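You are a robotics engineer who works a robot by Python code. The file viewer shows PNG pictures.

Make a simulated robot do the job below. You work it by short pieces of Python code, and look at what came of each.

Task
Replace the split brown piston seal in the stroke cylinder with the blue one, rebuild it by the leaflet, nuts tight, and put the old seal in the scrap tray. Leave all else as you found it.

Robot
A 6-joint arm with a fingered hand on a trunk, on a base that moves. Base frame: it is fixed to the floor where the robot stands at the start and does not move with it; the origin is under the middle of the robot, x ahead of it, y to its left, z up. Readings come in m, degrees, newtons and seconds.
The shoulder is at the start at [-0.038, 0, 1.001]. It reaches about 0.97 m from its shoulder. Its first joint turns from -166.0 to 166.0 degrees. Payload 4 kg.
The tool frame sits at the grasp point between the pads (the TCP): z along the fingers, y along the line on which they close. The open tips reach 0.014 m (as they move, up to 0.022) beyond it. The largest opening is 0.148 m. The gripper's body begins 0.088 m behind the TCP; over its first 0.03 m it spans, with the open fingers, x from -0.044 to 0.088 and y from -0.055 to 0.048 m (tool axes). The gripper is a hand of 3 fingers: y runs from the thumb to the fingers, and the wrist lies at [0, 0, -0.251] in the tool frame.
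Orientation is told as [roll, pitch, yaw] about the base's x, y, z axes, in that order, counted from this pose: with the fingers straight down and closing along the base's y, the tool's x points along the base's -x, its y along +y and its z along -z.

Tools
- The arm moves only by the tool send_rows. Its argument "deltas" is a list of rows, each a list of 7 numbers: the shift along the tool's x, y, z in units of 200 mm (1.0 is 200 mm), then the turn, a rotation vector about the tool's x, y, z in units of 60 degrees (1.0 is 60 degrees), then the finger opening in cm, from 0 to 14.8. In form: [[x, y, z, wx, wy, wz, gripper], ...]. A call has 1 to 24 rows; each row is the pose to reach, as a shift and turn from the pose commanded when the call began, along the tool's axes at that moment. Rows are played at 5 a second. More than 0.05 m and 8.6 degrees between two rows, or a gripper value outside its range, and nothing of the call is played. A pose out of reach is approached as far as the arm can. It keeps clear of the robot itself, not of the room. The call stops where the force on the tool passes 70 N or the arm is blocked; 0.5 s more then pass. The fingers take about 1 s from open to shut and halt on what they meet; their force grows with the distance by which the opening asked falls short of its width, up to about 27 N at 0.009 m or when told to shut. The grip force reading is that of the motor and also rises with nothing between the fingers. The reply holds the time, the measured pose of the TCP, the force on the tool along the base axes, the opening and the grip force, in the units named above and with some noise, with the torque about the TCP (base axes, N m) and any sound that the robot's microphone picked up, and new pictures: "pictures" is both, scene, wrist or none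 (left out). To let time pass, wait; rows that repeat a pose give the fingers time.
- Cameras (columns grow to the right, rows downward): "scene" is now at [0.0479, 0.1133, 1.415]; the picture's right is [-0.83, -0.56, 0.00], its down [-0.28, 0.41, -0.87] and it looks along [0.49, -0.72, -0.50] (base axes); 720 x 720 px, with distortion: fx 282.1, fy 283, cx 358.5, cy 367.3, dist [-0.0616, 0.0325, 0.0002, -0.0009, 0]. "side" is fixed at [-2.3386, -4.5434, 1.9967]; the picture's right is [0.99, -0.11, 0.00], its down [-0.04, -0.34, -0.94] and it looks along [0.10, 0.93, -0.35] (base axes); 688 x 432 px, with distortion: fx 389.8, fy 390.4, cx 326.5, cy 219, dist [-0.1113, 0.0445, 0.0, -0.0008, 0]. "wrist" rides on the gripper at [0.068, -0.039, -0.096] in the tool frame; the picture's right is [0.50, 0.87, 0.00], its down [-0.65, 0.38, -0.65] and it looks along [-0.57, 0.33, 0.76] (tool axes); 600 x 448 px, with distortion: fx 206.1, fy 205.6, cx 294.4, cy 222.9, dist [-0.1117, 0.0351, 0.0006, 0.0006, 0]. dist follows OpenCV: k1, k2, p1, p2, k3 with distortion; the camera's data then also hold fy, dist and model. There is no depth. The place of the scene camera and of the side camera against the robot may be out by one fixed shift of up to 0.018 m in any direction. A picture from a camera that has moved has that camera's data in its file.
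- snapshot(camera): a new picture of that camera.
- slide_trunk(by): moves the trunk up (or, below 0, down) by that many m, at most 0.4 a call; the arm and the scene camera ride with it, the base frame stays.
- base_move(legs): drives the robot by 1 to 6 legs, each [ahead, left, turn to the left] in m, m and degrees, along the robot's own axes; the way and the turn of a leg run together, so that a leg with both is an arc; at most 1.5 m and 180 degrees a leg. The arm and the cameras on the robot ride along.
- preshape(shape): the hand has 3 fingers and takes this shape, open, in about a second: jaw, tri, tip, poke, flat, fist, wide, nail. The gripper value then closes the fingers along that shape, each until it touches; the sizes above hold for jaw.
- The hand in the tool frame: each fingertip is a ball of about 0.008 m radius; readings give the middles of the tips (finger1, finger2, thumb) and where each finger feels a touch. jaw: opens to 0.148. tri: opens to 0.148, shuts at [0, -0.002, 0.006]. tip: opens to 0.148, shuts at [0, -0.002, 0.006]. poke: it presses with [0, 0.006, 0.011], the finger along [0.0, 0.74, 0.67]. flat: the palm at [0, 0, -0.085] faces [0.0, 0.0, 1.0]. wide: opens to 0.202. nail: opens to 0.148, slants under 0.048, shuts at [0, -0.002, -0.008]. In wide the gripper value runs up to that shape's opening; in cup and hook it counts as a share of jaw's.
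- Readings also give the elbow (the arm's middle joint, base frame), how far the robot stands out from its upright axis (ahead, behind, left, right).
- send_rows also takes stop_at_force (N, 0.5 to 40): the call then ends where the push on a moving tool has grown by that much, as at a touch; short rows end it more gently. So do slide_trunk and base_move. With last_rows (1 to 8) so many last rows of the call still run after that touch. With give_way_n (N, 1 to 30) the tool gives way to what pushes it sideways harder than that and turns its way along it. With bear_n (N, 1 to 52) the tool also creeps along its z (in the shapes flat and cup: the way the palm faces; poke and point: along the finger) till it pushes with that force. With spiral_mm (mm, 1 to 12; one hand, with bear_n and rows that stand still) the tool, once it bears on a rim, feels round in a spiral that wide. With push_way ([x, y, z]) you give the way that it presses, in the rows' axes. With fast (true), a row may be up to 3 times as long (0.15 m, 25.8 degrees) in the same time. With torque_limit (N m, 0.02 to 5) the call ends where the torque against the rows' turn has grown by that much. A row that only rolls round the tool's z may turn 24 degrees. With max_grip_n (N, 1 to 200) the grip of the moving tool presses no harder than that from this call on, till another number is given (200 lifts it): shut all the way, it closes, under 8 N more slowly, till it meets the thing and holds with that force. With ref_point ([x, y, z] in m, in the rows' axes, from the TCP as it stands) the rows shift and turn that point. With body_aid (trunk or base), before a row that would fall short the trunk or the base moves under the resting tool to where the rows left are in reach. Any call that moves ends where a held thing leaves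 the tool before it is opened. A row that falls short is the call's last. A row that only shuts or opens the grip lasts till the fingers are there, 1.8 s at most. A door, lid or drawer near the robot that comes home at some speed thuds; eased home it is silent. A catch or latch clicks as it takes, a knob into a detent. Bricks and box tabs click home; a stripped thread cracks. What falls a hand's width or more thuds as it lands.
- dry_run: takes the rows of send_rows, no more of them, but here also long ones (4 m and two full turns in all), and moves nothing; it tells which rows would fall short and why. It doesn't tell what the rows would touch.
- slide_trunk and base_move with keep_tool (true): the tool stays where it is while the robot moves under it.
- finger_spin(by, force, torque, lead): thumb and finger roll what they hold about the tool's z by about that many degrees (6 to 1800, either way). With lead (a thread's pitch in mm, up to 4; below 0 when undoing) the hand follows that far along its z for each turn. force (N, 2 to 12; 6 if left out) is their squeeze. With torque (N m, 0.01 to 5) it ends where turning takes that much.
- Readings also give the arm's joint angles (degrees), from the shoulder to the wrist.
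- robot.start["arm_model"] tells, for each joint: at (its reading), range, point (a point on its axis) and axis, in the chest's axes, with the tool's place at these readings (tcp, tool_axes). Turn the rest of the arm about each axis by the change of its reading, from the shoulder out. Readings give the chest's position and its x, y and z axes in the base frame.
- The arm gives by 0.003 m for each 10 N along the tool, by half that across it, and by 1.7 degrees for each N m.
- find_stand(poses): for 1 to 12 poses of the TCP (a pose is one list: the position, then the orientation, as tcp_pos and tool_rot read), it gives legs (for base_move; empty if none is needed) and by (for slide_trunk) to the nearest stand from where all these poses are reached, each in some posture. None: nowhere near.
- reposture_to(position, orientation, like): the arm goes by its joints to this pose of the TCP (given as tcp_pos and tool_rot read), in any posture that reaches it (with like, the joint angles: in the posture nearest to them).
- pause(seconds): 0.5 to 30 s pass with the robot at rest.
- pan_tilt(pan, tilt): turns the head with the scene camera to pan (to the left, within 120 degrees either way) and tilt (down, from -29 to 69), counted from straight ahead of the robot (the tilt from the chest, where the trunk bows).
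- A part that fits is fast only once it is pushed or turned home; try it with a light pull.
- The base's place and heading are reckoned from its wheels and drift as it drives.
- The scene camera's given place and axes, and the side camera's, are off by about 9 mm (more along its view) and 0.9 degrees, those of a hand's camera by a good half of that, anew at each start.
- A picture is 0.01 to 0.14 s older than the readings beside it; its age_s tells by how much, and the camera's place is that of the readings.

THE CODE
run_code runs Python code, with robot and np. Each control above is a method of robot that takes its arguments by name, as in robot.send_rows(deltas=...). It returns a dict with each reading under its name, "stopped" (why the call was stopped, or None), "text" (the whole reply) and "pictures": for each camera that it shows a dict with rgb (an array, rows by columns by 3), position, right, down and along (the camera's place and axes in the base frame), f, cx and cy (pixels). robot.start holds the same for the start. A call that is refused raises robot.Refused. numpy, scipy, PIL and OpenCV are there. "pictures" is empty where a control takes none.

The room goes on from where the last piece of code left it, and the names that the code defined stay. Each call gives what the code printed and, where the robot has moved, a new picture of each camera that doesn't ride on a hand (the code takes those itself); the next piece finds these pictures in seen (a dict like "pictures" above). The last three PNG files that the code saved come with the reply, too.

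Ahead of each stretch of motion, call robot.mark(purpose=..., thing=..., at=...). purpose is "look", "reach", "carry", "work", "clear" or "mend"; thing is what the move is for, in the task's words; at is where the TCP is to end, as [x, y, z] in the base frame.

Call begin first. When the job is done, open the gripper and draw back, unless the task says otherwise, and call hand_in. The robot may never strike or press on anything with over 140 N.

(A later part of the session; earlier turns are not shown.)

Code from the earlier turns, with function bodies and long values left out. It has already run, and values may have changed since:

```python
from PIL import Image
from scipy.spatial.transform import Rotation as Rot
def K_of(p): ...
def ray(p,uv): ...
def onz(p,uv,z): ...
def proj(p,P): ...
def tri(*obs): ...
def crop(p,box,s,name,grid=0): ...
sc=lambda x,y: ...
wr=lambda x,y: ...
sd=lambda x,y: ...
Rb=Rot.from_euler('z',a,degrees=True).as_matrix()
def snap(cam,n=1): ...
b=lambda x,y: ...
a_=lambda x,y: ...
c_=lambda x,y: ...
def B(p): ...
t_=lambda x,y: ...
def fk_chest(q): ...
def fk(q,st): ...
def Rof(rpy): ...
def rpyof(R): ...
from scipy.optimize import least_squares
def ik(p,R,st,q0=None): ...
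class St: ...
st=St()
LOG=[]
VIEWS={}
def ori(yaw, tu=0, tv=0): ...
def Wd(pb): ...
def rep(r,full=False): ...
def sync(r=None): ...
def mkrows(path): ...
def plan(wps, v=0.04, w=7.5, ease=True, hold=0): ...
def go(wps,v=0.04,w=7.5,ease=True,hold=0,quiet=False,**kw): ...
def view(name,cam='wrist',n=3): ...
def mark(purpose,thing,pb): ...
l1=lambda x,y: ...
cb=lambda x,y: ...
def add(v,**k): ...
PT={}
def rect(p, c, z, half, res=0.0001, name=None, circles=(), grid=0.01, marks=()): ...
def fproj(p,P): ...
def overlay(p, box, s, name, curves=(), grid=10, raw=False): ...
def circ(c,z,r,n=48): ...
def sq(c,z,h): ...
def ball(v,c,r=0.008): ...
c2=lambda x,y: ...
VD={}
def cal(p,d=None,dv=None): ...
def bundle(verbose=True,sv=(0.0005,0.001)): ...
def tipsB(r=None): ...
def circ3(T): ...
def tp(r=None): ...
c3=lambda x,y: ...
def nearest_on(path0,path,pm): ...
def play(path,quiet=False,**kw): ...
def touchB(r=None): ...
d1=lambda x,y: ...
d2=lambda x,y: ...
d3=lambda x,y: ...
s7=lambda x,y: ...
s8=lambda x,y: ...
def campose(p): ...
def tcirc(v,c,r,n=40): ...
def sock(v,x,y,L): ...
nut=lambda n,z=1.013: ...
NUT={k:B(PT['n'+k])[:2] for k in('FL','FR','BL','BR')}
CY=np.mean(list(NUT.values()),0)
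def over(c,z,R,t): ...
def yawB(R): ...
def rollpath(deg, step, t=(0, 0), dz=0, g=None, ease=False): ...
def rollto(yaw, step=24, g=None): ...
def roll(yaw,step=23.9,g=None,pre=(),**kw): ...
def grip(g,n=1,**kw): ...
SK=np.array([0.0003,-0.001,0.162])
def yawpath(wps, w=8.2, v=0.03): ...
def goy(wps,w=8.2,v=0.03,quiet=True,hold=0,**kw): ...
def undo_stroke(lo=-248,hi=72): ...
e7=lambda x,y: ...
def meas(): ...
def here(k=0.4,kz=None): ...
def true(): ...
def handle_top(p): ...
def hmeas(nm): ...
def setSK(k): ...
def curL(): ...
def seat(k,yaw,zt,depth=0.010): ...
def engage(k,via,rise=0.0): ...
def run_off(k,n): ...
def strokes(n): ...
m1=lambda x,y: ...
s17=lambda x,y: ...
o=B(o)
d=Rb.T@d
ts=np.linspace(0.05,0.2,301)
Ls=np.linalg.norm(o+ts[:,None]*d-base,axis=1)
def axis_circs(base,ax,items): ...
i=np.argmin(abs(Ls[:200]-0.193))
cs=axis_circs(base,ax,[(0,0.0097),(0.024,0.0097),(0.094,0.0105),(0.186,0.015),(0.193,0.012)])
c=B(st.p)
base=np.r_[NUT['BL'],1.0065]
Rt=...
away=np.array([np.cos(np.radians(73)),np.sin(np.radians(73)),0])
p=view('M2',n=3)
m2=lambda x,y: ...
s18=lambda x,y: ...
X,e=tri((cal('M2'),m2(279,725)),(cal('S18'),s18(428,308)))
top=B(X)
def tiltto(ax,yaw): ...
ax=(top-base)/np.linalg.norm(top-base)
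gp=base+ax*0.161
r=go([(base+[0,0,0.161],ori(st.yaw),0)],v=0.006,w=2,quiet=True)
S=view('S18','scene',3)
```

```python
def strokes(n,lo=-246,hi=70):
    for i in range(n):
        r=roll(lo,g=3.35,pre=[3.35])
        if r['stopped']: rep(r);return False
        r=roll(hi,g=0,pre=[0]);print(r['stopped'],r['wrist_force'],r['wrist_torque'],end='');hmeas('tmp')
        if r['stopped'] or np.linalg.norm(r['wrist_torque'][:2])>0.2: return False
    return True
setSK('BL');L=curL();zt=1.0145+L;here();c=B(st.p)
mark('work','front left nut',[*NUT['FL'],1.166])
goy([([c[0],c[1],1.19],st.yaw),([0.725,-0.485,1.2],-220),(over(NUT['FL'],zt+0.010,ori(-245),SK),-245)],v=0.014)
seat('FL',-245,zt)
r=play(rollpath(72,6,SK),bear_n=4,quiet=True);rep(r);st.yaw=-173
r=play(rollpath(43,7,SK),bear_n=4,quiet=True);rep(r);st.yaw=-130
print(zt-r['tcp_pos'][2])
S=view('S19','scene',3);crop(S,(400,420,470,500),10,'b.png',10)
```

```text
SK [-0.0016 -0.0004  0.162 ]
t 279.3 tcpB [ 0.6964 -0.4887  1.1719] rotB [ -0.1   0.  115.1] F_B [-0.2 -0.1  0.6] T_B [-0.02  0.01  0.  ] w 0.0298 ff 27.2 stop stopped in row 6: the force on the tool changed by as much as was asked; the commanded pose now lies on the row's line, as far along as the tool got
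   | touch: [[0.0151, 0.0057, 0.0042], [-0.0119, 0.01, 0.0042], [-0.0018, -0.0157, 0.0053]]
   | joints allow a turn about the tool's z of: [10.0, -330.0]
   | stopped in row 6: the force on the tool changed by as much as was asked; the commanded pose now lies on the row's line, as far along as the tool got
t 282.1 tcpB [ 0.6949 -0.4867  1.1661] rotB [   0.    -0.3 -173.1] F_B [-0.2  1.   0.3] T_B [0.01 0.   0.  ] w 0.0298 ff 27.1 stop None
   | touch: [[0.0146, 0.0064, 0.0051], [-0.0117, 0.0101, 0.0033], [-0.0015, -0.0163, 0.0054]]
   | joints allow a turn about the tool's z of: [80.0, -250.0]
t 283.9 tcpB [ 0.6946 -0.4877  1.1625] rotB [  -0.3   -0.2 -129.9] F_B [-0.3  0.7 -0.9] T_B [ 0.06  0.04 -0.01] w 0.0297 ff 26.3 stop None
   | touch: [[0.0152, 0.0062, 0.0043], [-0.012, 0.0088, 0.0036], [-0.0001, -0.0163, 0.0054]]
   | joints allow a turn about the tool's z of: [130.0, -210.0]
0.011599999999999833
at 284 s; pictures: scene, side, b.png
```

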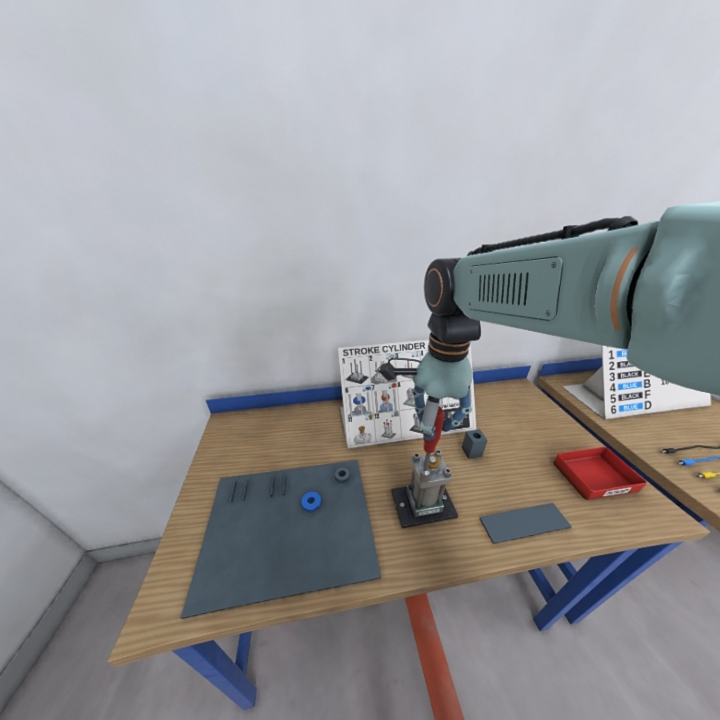

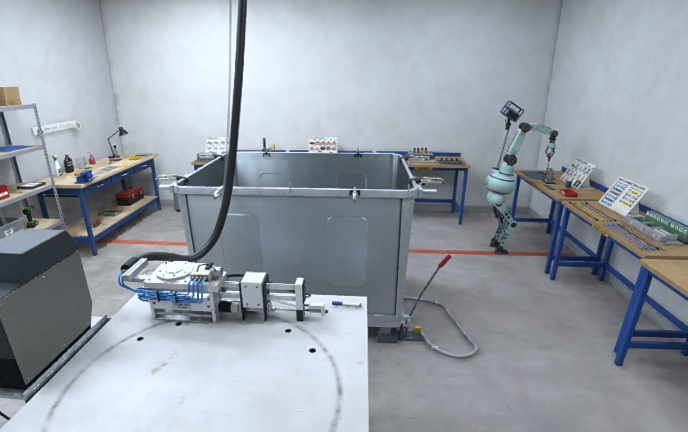

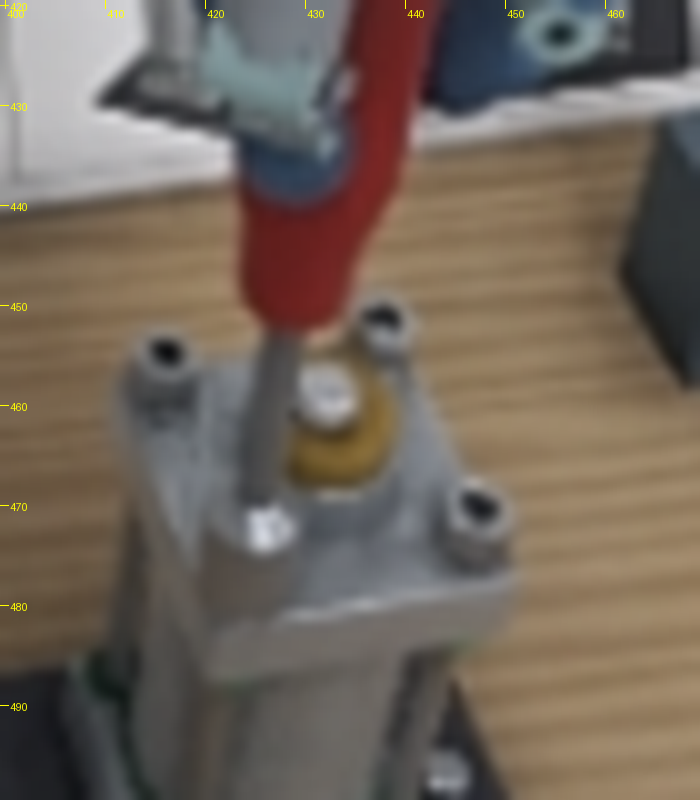

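```python
r=roll(70);rep(r);here(0.4,1)
grip(3.35);go([([*NUT['FL'],1.165],ori(70),3.35)],ease=False,quiet=True)
r=roll(-120,g=3.35);r=roll(70,g=0,pre=[0]);hmeas('tmp')
ok=strokes(2);print(ok)
if ok:
    setSK('FL');L=curL();here();c=B(st.p);HOLE=B(PT['hole']);print(HOLE,L)
    mark('carry','nut driver',[HOLE[0],HOLE[1],1.03])
    goy([([c[0],c[1],1.19],70),([0.73,-0.54,1.215],25),([0.82,-0.68,1.17],-30),(over(HOLE[:2],0.9335+L+0.012,ori(-50),SK),-50)],v=0.035);true()
    p=view('D12',n=3);crop(p,(240,80,340,190),8,'a.png',10)
    S=view('S20','scene',3);crop(S,(400,400,500,500),9,'b.png',10)
```

```text
t 286.1 tcpB [ 0.6949 -0.4871  1.1627] rotB [ 0.1  0.3 70.1] F_B [ 0.2 -1.4 -0.1] T_B [-0.08 -0.04  0.  ] w 0.03 ff 26.6 stop None
   | touch: [[0.0147, 0.0054, 0.0035], [-0.0112, 0.01, 0.0035], [-0.0014, -0.0154, 0.0055]]
   | joints allow a turn about the tool's z of: [330.0, -10.0]
   handle (np.float64(267.9), np.float64(152.66), 0.0343) abs 1.1965
None [0.0, 0.9, -0.3] [0.0, 0.0, 0.02]   handle (np.float64(267.72), np.float64(152.29), 0.0342) abs 1.1976
None [0.0, 0.3, 0.0] [-0.01, -0.02, 0.01]   handle (np.float64(267.6), np.float64(152.72), 0.0341) abs 1.1963
True
SK [-0.0002  0.      0.162 ]
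[ 0.8486 -0.714   0.9335] 0.1602
   meas [ 0.8476 -0.7153  1.1034] [  0.07   0.24 -50.3 ] cmd [ 0.8485 -0.7138  1.1057]
at 310 s; pictures: scene, side, a.png, b.png
```

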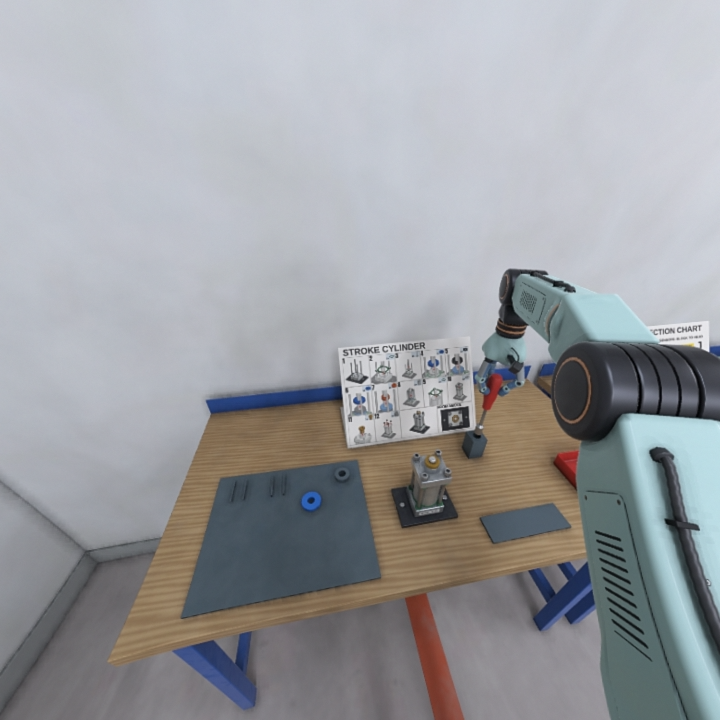

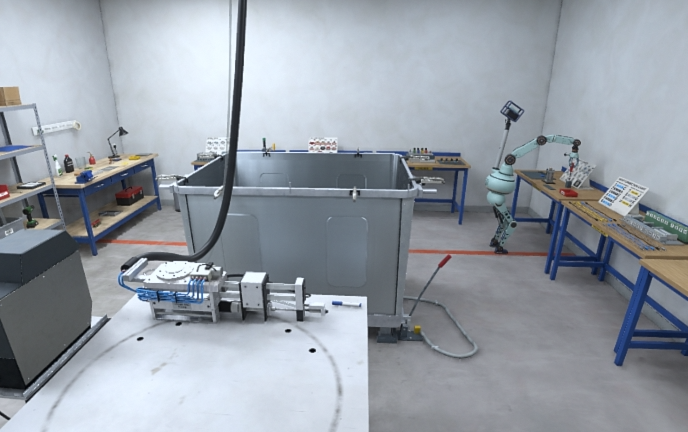

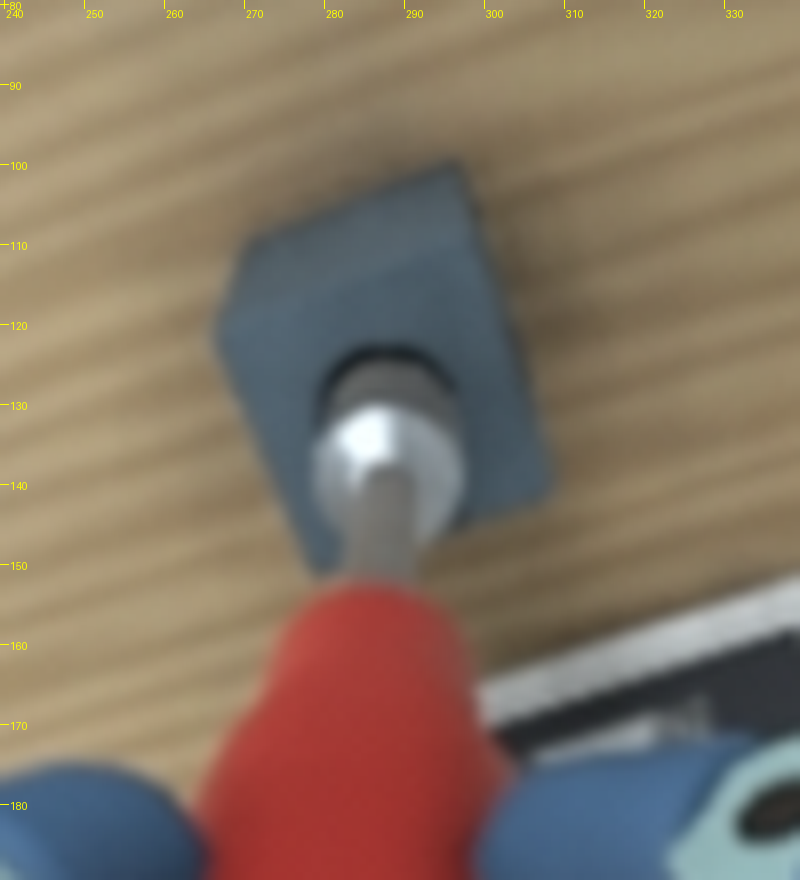

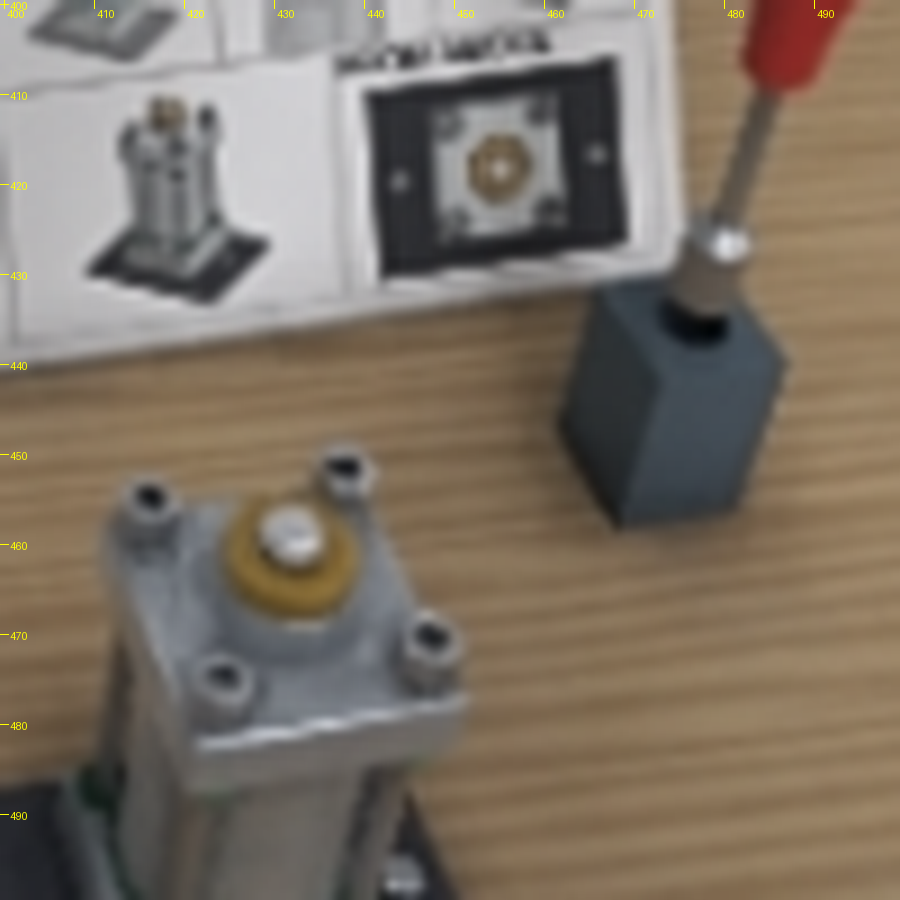

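```python
S=view('S20','scene',8)
ims=[]
for v in('S7','S10','S20'):
    crop(VIEWS[v],(408,445,456,490),10,'t.png',5);ims.append(np.array(Image.open('t.png')))
Image.fromarray(np.hstack(ims)).save('a.png')
print([l['joint angles'][6] for l in LOG[-10:]]);print([(l['width'],l.get('touch')) for l in LOG[-10:]])
for k in NUT: print(k,[proj(cal('S20'),Wd([*NUT[k],z])).round(1) for z in(1.013,1.018)])
```

```text
[42.1, -157.5, -157.6, 32.6, -158.3, 158.1, -157.7, 158.1, -158.1, -60.6]
[(0.0297, [[0.0152, 0.0062, 0.0043], [-0.012, 0.0088, 0.0036], [-0.0001, -0.0163, 0.0054]]), (0.03, [[0.0147, 0.0054, 0.0035], [-0.0112, 0.01, 0.0035], [-0.0014, -0.0154, 0.0055]]), (0.0335, [[0.0151, 0.0063, 0.0047], [-0.0125, 0.0103, 0.006], [-0.0022, -0.0158, 0.0053]]), (0.0338, [[0.0126, 0.0062, 0.0048], [-0.0115, 0.0075, 0.0048], [0.0002, -0.0164, 0.0045]]), (0.0321, [[0.0139, 0.0063, 0.0039], [-0.011, 0.0084, 0.0035], [-0.0004, -0.0159, 0.0041]]), (0.034, [[0.0126, 0.0056, 0.0043], [-0.0105, 0.008, 0.0037], [0.0005, -0.0158, 0.0038]]), (0.0318, [[0.0126, 0.006, 0.0043], [-0.0106, 0.0079, 0.0041], [-0.0007, -0.0159, 0.0035]]), (0.0337, [[0.0133, 0.006, 0.0038], [-0.0108, 0.0068, 0.004], [0.0003, -0.0159, 0.0039]]), (0.0328, [[0.0133, 0.0062, 0.0044], [-0.0114, 0.0075, 0.0038], [0.0003, -0.0157, 0.0038]]), (0.0328, [[0.0138, 0.0061, 0.0039], [-0.0107, 0.0066, 0.0044], [-0.0008, -0.0165, 0.0041]])]
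FL [array([423.9, 475.8]), array([424.2, 474.4])]
FR [array([447.1, 471.9]), array([447.5, 470.5])]
BL [array([415.7, 456.3]), array([416. , 454.9])]
BR [array([437.5, 452.9]), array([437.8, 451.4])]
at 310 s; pictures: t.png, a.png
```

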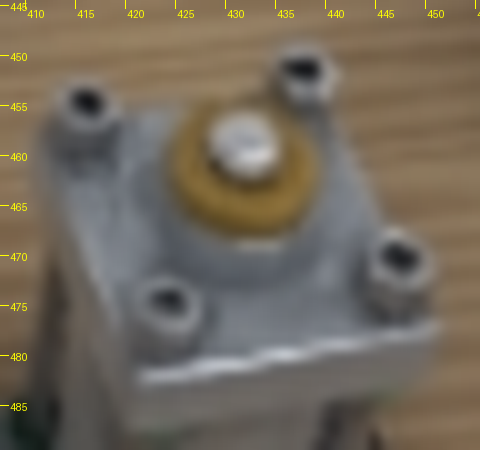

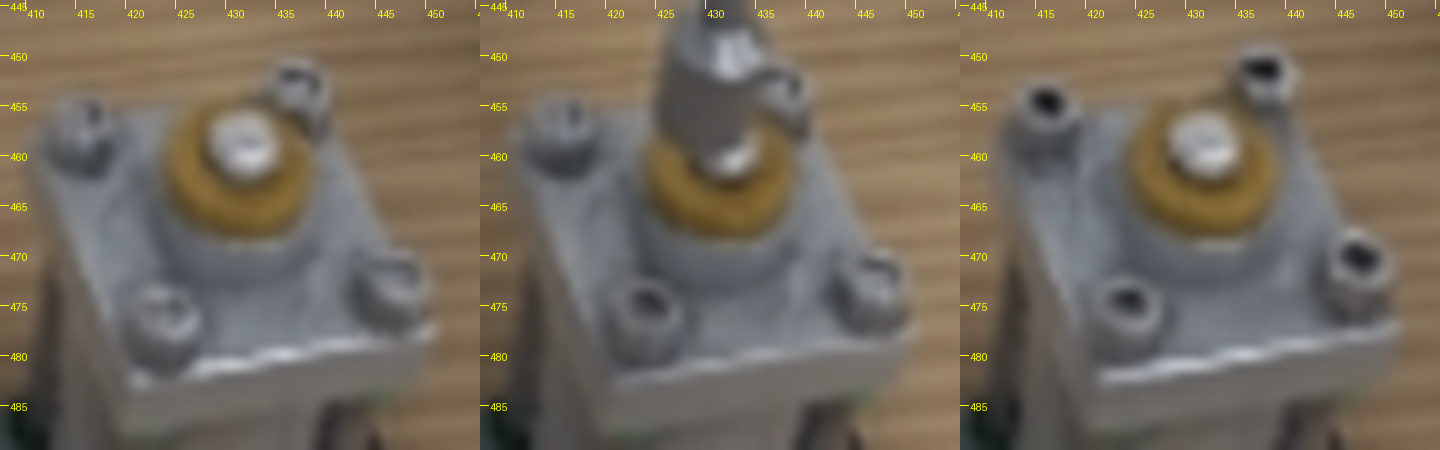

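```python
def strokes(n,lo=-246,hi=70,g=3.85):
    for i in range(n):
        r=grip(g)
        if r.get('touch') and any(r['touch']): print('still touching',r['touch'],r['width']);r=grip(g+0.35)
        r=roll(lo)
        if r['stopped']: rep(r);return False
        r=roll(hi,g=0,pre=[0]);print(r['stopped'],r['wrist_force'],r['wrist_torque'],r['width'],end='');hmeas('tmp')
        if r['stopped'] or np.linalg.norm(r['wrist_torque'][:2])>0.2: return False
    return True
mark('mend','front left nut',[*NUT['FL'],1.166])
L=curL();zt=1.0155+L;here()
goy([([0.82,-0.675,1.175],-95),([0.735,-0.54,1.212],-185),(over(NUT['FL'],zt+0.012,ori(-245),SK),-245)],v=0.04)
seat('FL',-245,zt)
r=play(rollpath(72,6,SK),bear_n=4,quiet=True);rep(r);st.yaw=-173
r=play(rollpath(43,7,SK),bear_n=4,quiet=True);rep(r);st.yaw=-130
d=zt-r['tcp_pos'][2];print(d)
if d>0.006:
    r=roll(70);rep(r);here(0.4,1);hmeas('tmp')
    grip(3.85);go([([*NUT['FL'],1.166],ori(70),3.85)],ease=False,quiet=True)
    ok=strokes(1,-160) and strokes(1)
S=view('S21','scene',3);crop(S,(400,420,470,500),10,'b.png',10)
```

```text
t 317.8 tcpB [ 0.694  -0.4886  1.1742] rotB [ -0.1   0.2 114.9] F_B [-0.6 -0.   0.3] T_B [-0.01 -0.01  0.01] w 0.0329 ff 27.4 stop stopped in row 6: the force on the tool changed by as much as was asked; the commanded pose now lies on the row's line, as far along as the tool got
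   | touch: [[0.013, 0.0053, 0.0042], [-0.0106, 0.0067, 0.0036], [-0.0002, -0.0161, 0.0038]]
   | joints allow a turn about the tool's z of: [10.0, -330.0]
   | stopped in row 6: the force on the tool changed by as much as was asked; the commanded pose now lies on the row's line, as far along as the tool got
t 320.6 tcpB [ 0.6931 -0.4875  1.1632] rotB [   0.1   -0.1 -173. ] F_B [0.1 0.3 0.2] T_B [-0.   -0.04  0.02] w 0.0329 ff 27.1 stop None
   | touch: [[0.0124, 0.0061, 0.0038], [-0.0106, 0.0072, 0.0042], [0.0005, -0.0155, 0.0037]]
   | joints allow a turn about the tool's z of: [80.0, -250.0]
t 322.6 tcpB [ 0.6932 -0.4873  1.1628] rotB [   0.1    0.  -129.9] F_B [-0.7 -0.2  2.6] T_B [-0.01  0.03 -0.04] w 0.0328 ff 27.4 stop None
   | touch: [[0.0127, 0.0062, 0.0033], [-0.0108, 0.0075, 0.0041], [0.0004, -0.0162, 0.0049]]
   | joints allow a turn about the tool's z of: [130.0, -210.0]
0.012899999999999912
t 324.7 tcpB [ 0.6927 -0.4873  1.1631] rotB [-0.2 -0.2 70. ] F_B [0.3 0.2 5.7] T_B [-0.03 -0.02  0.03] w 0.0328 ff 26.6 stop None
   | touch: [[0.0135, 0.0058, 0.0038], [-0.0103, 0.0062, 0.0042], [0.0002, -0.0162, 0.0033]]
   | joints allow a turn about the tool's z of: [330.0, -10.0]
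   handle (np.float64(268.0), np.float64(152.51), 0.0344) abs 1.1975
still touching [[0.0136, 0.0058, 0.0044], [-0.0107, 0.0072, 0.0042], None] 0.0374
None [-0.8, 0.4, -0.1] [-0.05, 0.04, -0.02] 0.0267   handle (np.float64(272.19), np.float64(154.36), 0.0371) abs 1.1999
None [0.3, 0.0, -0.1] [0.02, 0.0, 0.02] 0.0259   handle (np.float64(274.65), np.float64(155.15), 0.0387) abs 1.2006
at 343 s; pictures: scene, side, b.png
```

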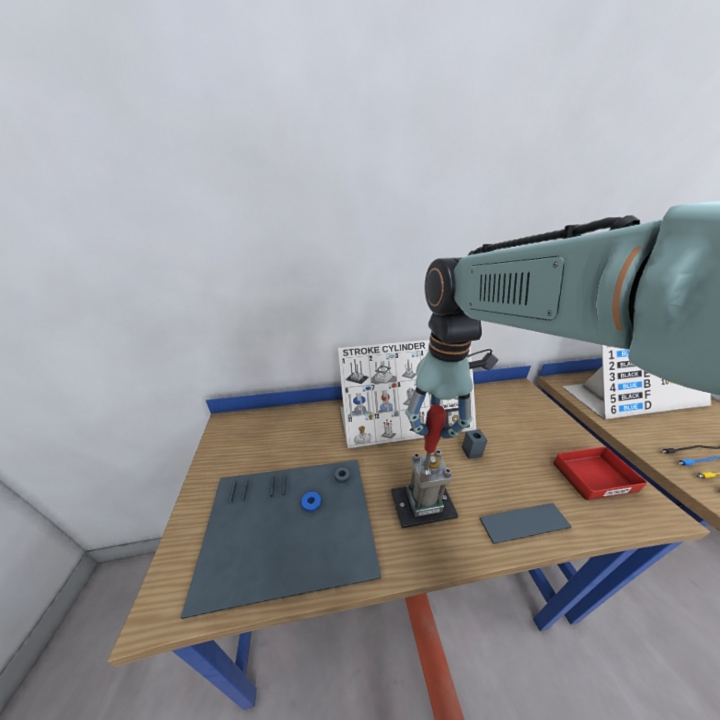

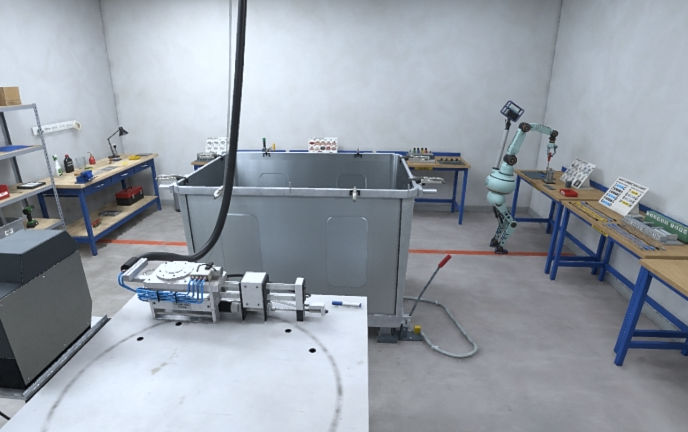

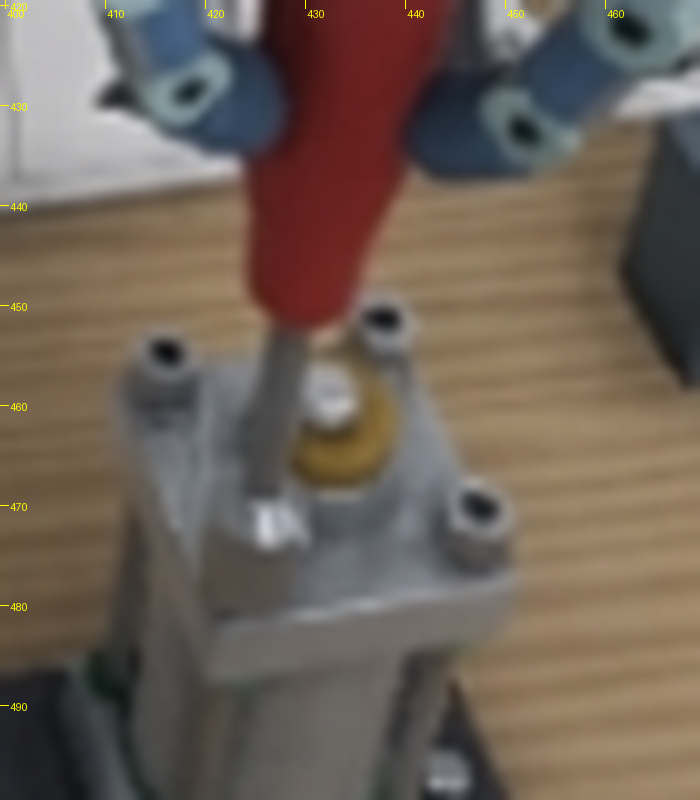

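```python
setSK('FL');L=curL();here();c=B(st.p)
mark('carry','nut driver',[HOLE[0],HOLE[1],1.03])
goy([([c[0],c[1],1.19],70),([0.73,-0.54,1.215],25),([0.82,-0.68,1.17],-30),(over(HOLE[:2],0.9335+L+0.012,ori(-50),SK),-50)],v=0.035);true();here()
S=view('S22','scene',6);crop(S,(408,445,456,490),14,'a.png',5)
p=view('D12',n=3);crop(p,(240,80,340,190),6,'b.png',10)
```

```text
SK [ 0.0004 -0.0008  0.162 ]
   meas [ 0.8491 -0.7136  1.1003] [ -0.2   -0.06 -50.04] cmd [ 0.8495 -0.7138  1.1011]
at 347 s; pictures: scene, side, a.png, b.png
```

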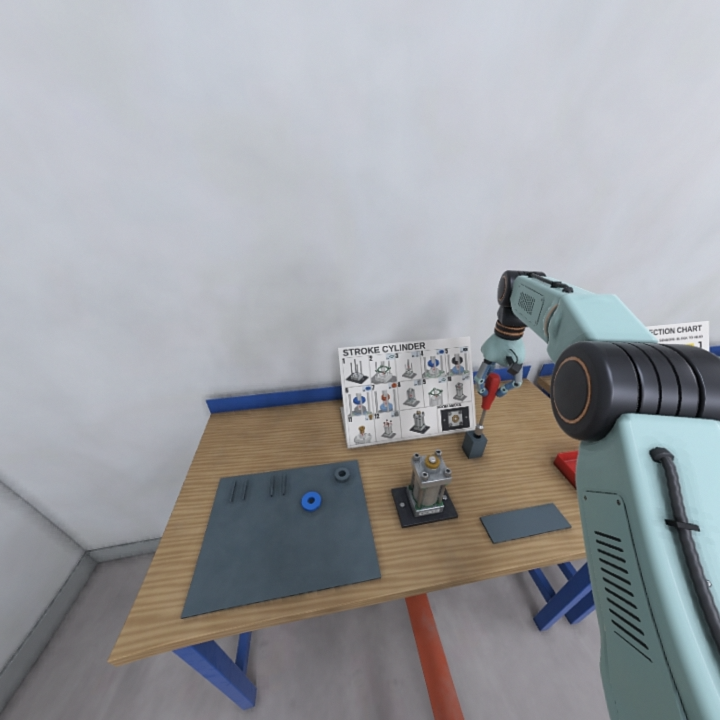

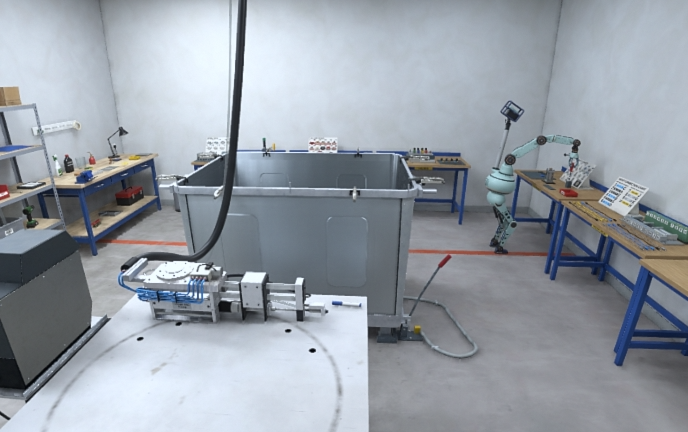

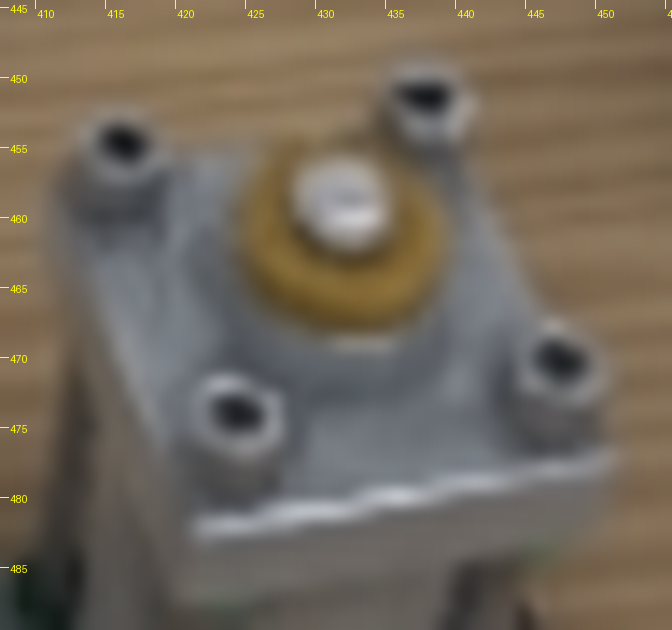

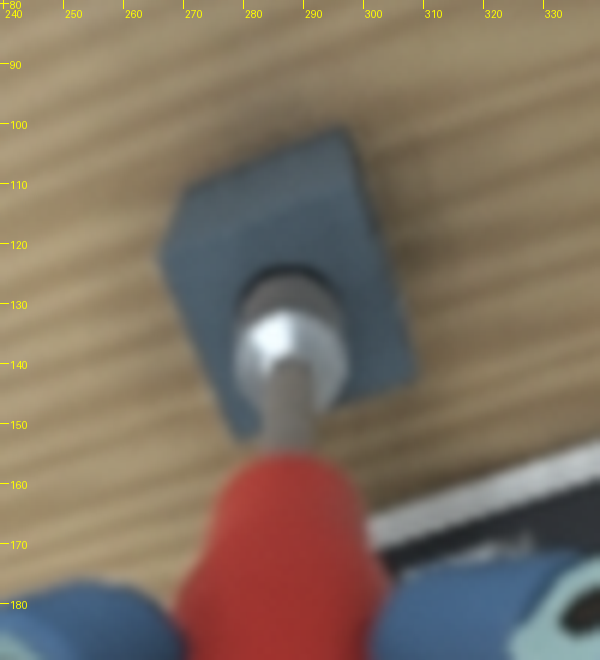

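```python
R=ori(-50)
go([(over(HOLE[:2],1.088,R,SK),R)],v=0.005,ease=False,stop_at_force=4)
if not st.r['stopped']:
    go([(over(HOLE[:2],1.034,R,SK),R)],v=0.02,quiet=True)
    go([(over(HOLE[:2],1.019,R,SK),R)],v=0.004,ease=False,stop_at_force=3)
    mark('clear','nut driver',[0.845,-0.71,1.095])
    grip(5.0);c=B(st.p);DRV=c.copy();hmeas('D13')
    mark('reach','front right nut',[*NUT['FR'],1.022])
    goy([([c[0],c[1],1.09],-50,5.0),([0.79,-0.64,1.095],-48,4.5),([*NUT['FR'],1.052],-45,3.0)],v=0.04,hold=2);rep(st.r,True);tp();true()
    p=view('N1',n=4);crop(p,(200,110,400,280),5.5,'a.png',10)
```

```text
t 348.0 tcpB [ 0.8477 -0.7115  1.0871] rotB [ -0.2  -0.1 -49.9] F_B [-0.5 -0.1 -1. ] T_B [ 0.01 -0.02 -0.02] w 0.0261 ff 26.4 stop None
   | touch: [[0.0134, 0.0078, 0.005], [-0.0131, 0.0084, 0.005], [0.0, -0.0135, 0.0054]]
   | joints allow a turn about the tool's z of: [230.0, -110.0]
t 350.6 tcpB [ 0.8477 -0.7137  1.0227] rotB [ -0.2  -0.2 -49.9] F_B [ 0.4 -0.3  0.3] T_B [-0.01 -0.01  0.04] w 0.0261 ff 27.0 stop stopped in row 4: the force on the tool changed by as much as was asked; the commanded pose now lies on the row's line, as far along as the tool got
   | touch: [[0.0125, 0.0069, 0.0055], [-0.0145, 0.0075, 0.0056], [-0.0004, -0.0137, 0.0058]]
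   | joints allow a turn about the tool's z of: [230.0, -110.0]
   | stopped in row 4: the force on the tool changed by as much as was asked; the commanded pose now lies on the row's line, as far along as the tool got
   handle (np.float64(275.42), np.float64(156.08), 0.0391) abs 1.0616
t 354.5 tcpB [ 0.6946 -0.5406  1.0517] rotB [  0.1  -0.2 -45.2] F_B [-0.4  0.  -0.1] T_B [-0.01  0.02  0.02] w 0.029 ff 0.0 stop None
   | mean force: [0.03, 0.52, -0.27]
   | fingertips: [[0.0188, 0.01, 0.0061], [-0.0204, 0.0112, 0.0062], [-0.0006, -0.0216, 0.0066]]
   | joint angles: [4.8, 7.8, 0.0, 107.3, 0.7, 56.3, -50.3]
   | joints allow a turn about the tool's z of: [220.0, -120.0]
   tips z [1.0456 1.0456 1.0451] centre B [ 0.6957 -0.5411] centre tool [-0.0011  0.0005] r 0.0221
   meas [ 0.6954 -0.5406  1.0522] [  0.08  -0.19 -45.22] cmd [ 0.6952 -0.5405  1.052 ]
at 355 s; pictures: scene, side, a.png
```

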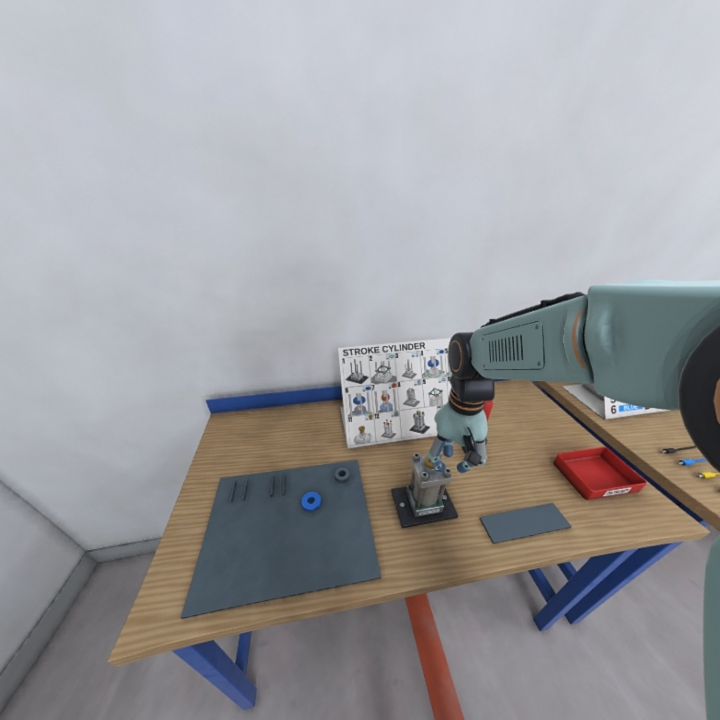

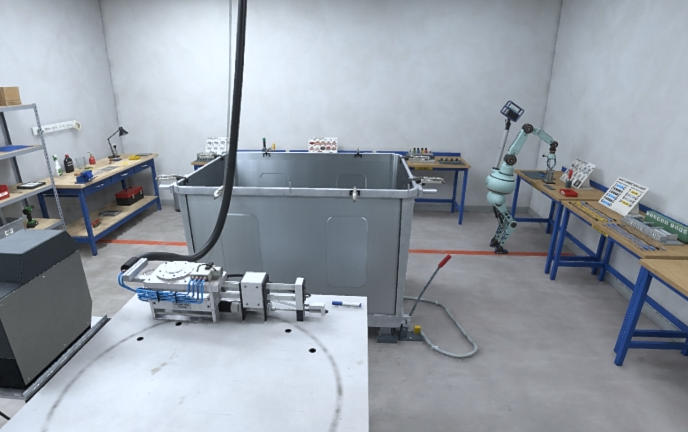

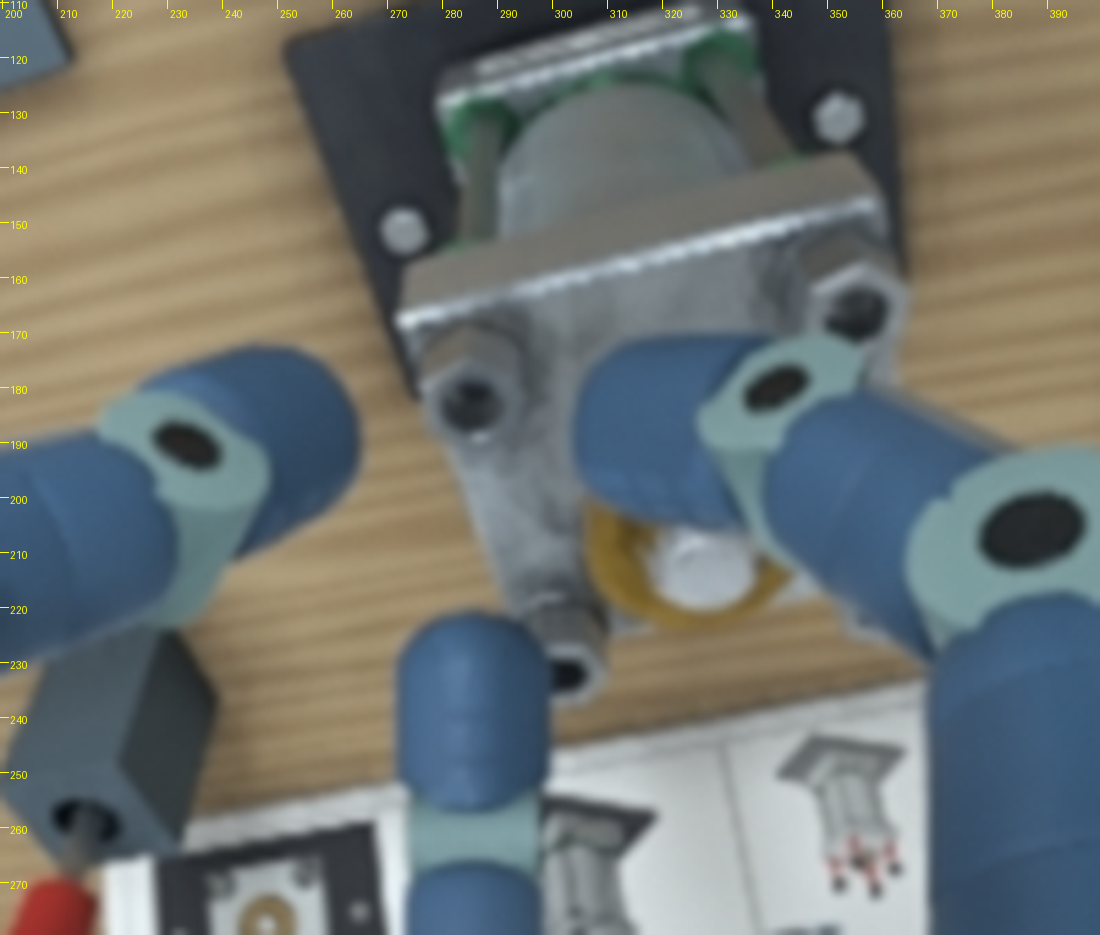

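```python
def onaxis(v,uv,c):
    o,d=ray(cal(v),uv);o=Rb.T@o;d=Rb.T@d;t=((np.array(c)-o[:2])@d[:2])/(d[:2]@d[:2]);X=o+t*d;return X.round(4)
def pnp(v,obs,sp=0.001,sr=0.002,verbose=True):
    # refine this view's pose error on known points
    P=np.array([PT[n] if isinstance(n,str) else Wd(n) for n,_ in obs]);uv=np.array([u for _,u in obs])
    s=least_squares(lambda x:np.r_[(fproj(cal(v,None,x),P)-uv).ravel()/0.35,x[:3]/sp,x[3:]/sr],np.zeros(6),x_scale=0.001,loss='soft_l1');VD[v]=s.x
    if verbose: print(v,'dv',(s.x[:3]*1000).round(1),np.degrees(s.x[3:]).round(2),'res',(fproj(cal(v),P)-uv).round(1).tolist())
n1=lambda x,y:(200+x/5.5-.5,110+y/5.5-.5)
pnp('N1',[('boltR',n1(404,230)),('boltL',n1(839,117)),('plFR',n1(282,47)),('m2BL',n1(74,62)),('hole',n1(85,820)),('fa',n1(267,920))])
print(onaxis('N1',n1(471,403),NUT['FR']),onaxis('N1',n1(857,314),NUT['FL']),onaxis('N1',n1(563,674),NUT['BR']))
def hexa(c,z,ang,af=0.013): t=np.radians(ang+30+60*np.arange(7));return np.c_[c[0]+af/np.sqrt(3)*np.cos(t),c[1]+af/np.sqrt(3)*np.sin(t),np.full(7,z)]
overlay('N1',(260,135,375,245),9,'a.png',[hexa(NUT['FR'],1.019,45),hexa(NUT['FR'],1.009,45),hexa(NUT['FL'],1.019,45),sq(CY,1.004,0.034),sq(CY,0.990,0.034)],5)
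_=rect('N1',CY,1.019,0.045,0.0001,'b.png')
```

```text
N1 dv [-0.1  0.3 -0.6] [-0.11 -0.01 -0.04] res [[0.0, 0.1], [-0.3, 0.1], [-0.4, -0.3], [0.5, -0.3], [0.2, 0.3], [0.0, 0.8]]
[ 0.6953 -0.5403  1.018 ] [ 0.6953 -0.488   1.019 ] [ 0.7479 -0.5405  1.0184]
at 355 s; pictures: a.png, b.png
```

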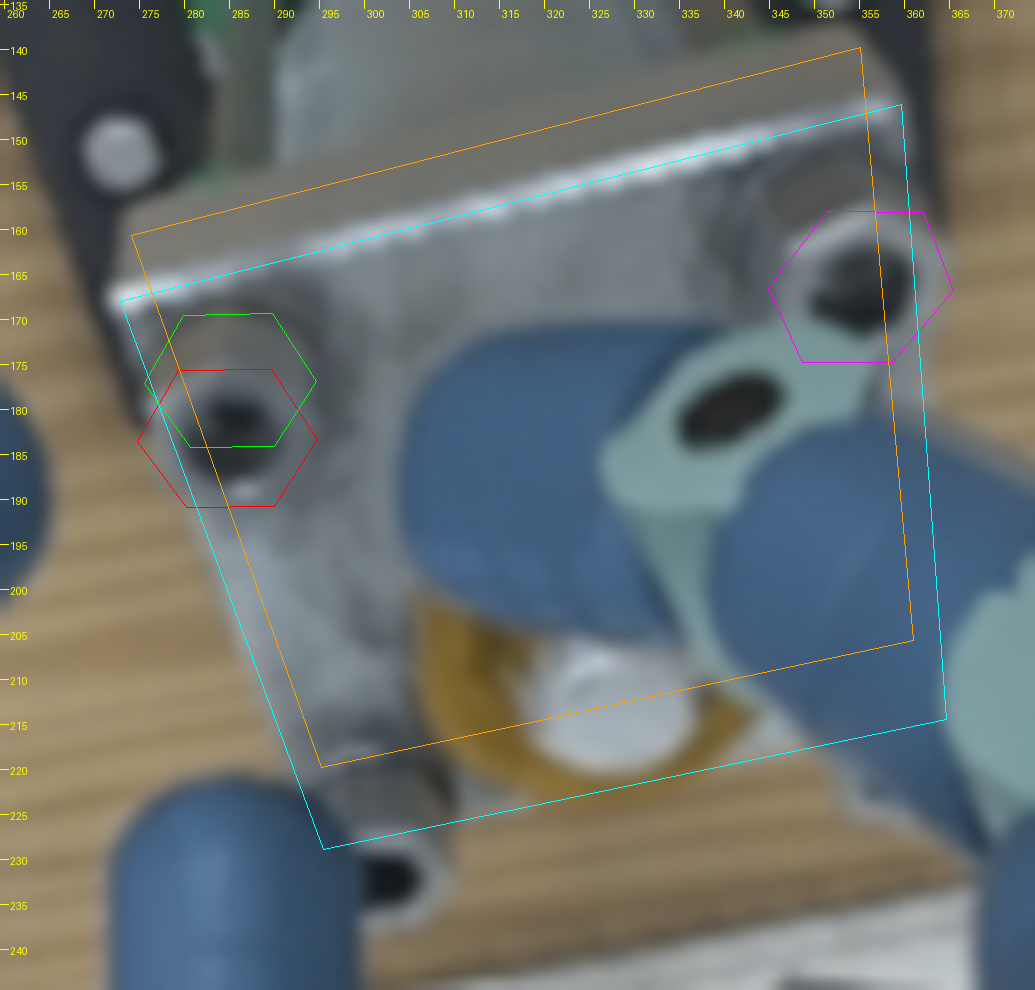

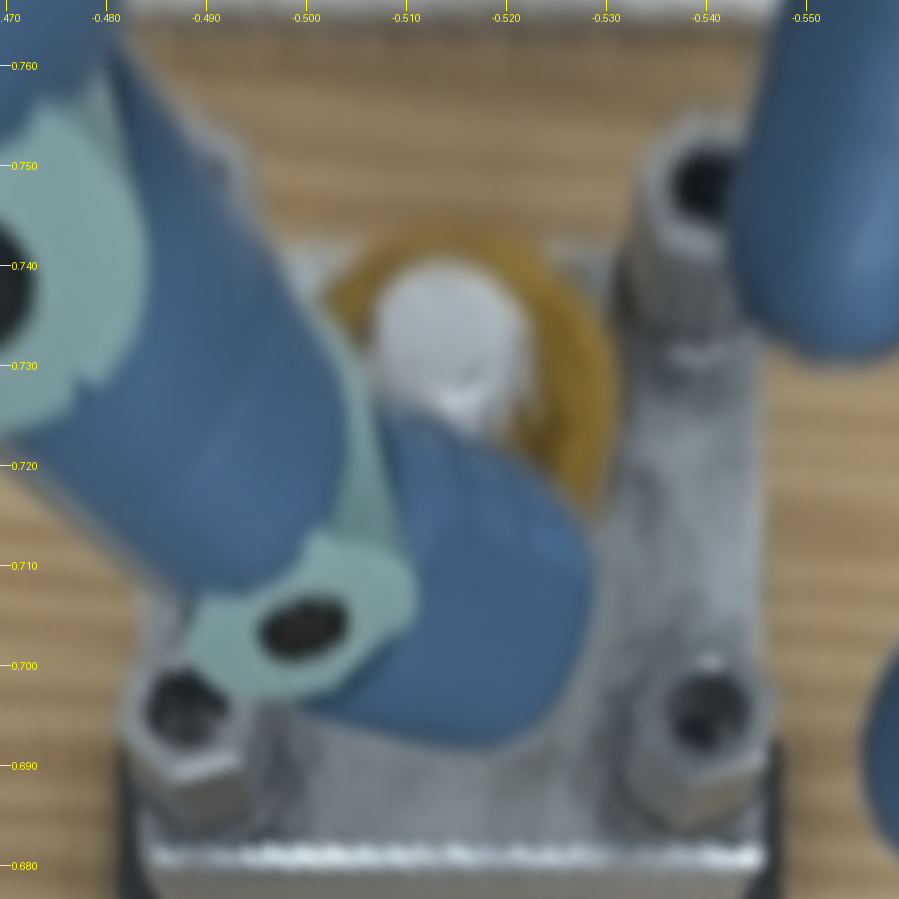

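```python
def take_nut(k,yaw,z=1.0205):
    here();goy([([*NUT[k],z],yaw,2.7)],v=0.01)
    r=grip(0,max_grip_n=10);rep(r);tp()
    r=go([([*NUT[k],z+0.012],None,0)],v=0.004,ease=False,stop_at_force=3);tp()
    return r
r=take_nut('FR',-55)
p=view('N2',n=3);crop(p,(230,150,350,260),8,'a.png',10)
S=view('S23','scene',3);crop(S,(410,430,490,500),10,'b.png',10)
```

```text
t 357.4 tcpB [ 0.6941 -0.5406  1.0195] rotB [ -0.1   0.1 -54.9] F_B [ 0.3 -0.7 -0.3] T_B [0.02 0.02 0.02] w 0.0104 ff 9.8 stop None
   | mean force: [0.14, -0.12, 0.15]
   | touch: [[0.0057, 0.0036, 0.0052], [-0.005, 0.0044, 0.0051], [-0.0006, -0.0063, 0.005]]
   | joints allow a turn about the tool's z of: [210.0, -130.0]
   tips z [1.0147 1.0149 1.0146] centre B [ 0.6939 -0.5408] centre tool [-0.0001 -0.0002] r 0.012
t 358.6 tcpB [ 0.6944 -0.5399  1.0332] rotB [ -0.1   0.  -54.9] F_B [0.3 0.2 0.2] T_B [ 0.03  0.03 -0.03] w 0.0104 ff 10.0 stop None
   | touch: [[0.0058, 0.0032, 0.0051], [-0.0053, 0.004, 0.0043], [-0.0001, -0.0062, 0.005]]
   | joints allow a turn about the tool's z of: [210.0, -130.0]
   tips z [1.0284 1.0286 1.0283] centre B [ 0.6942 -0.5401] centre tool [-0.0001 -0.0002] r 0.012
at 359 s; pictures: scene, side, a.png, b.png
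```

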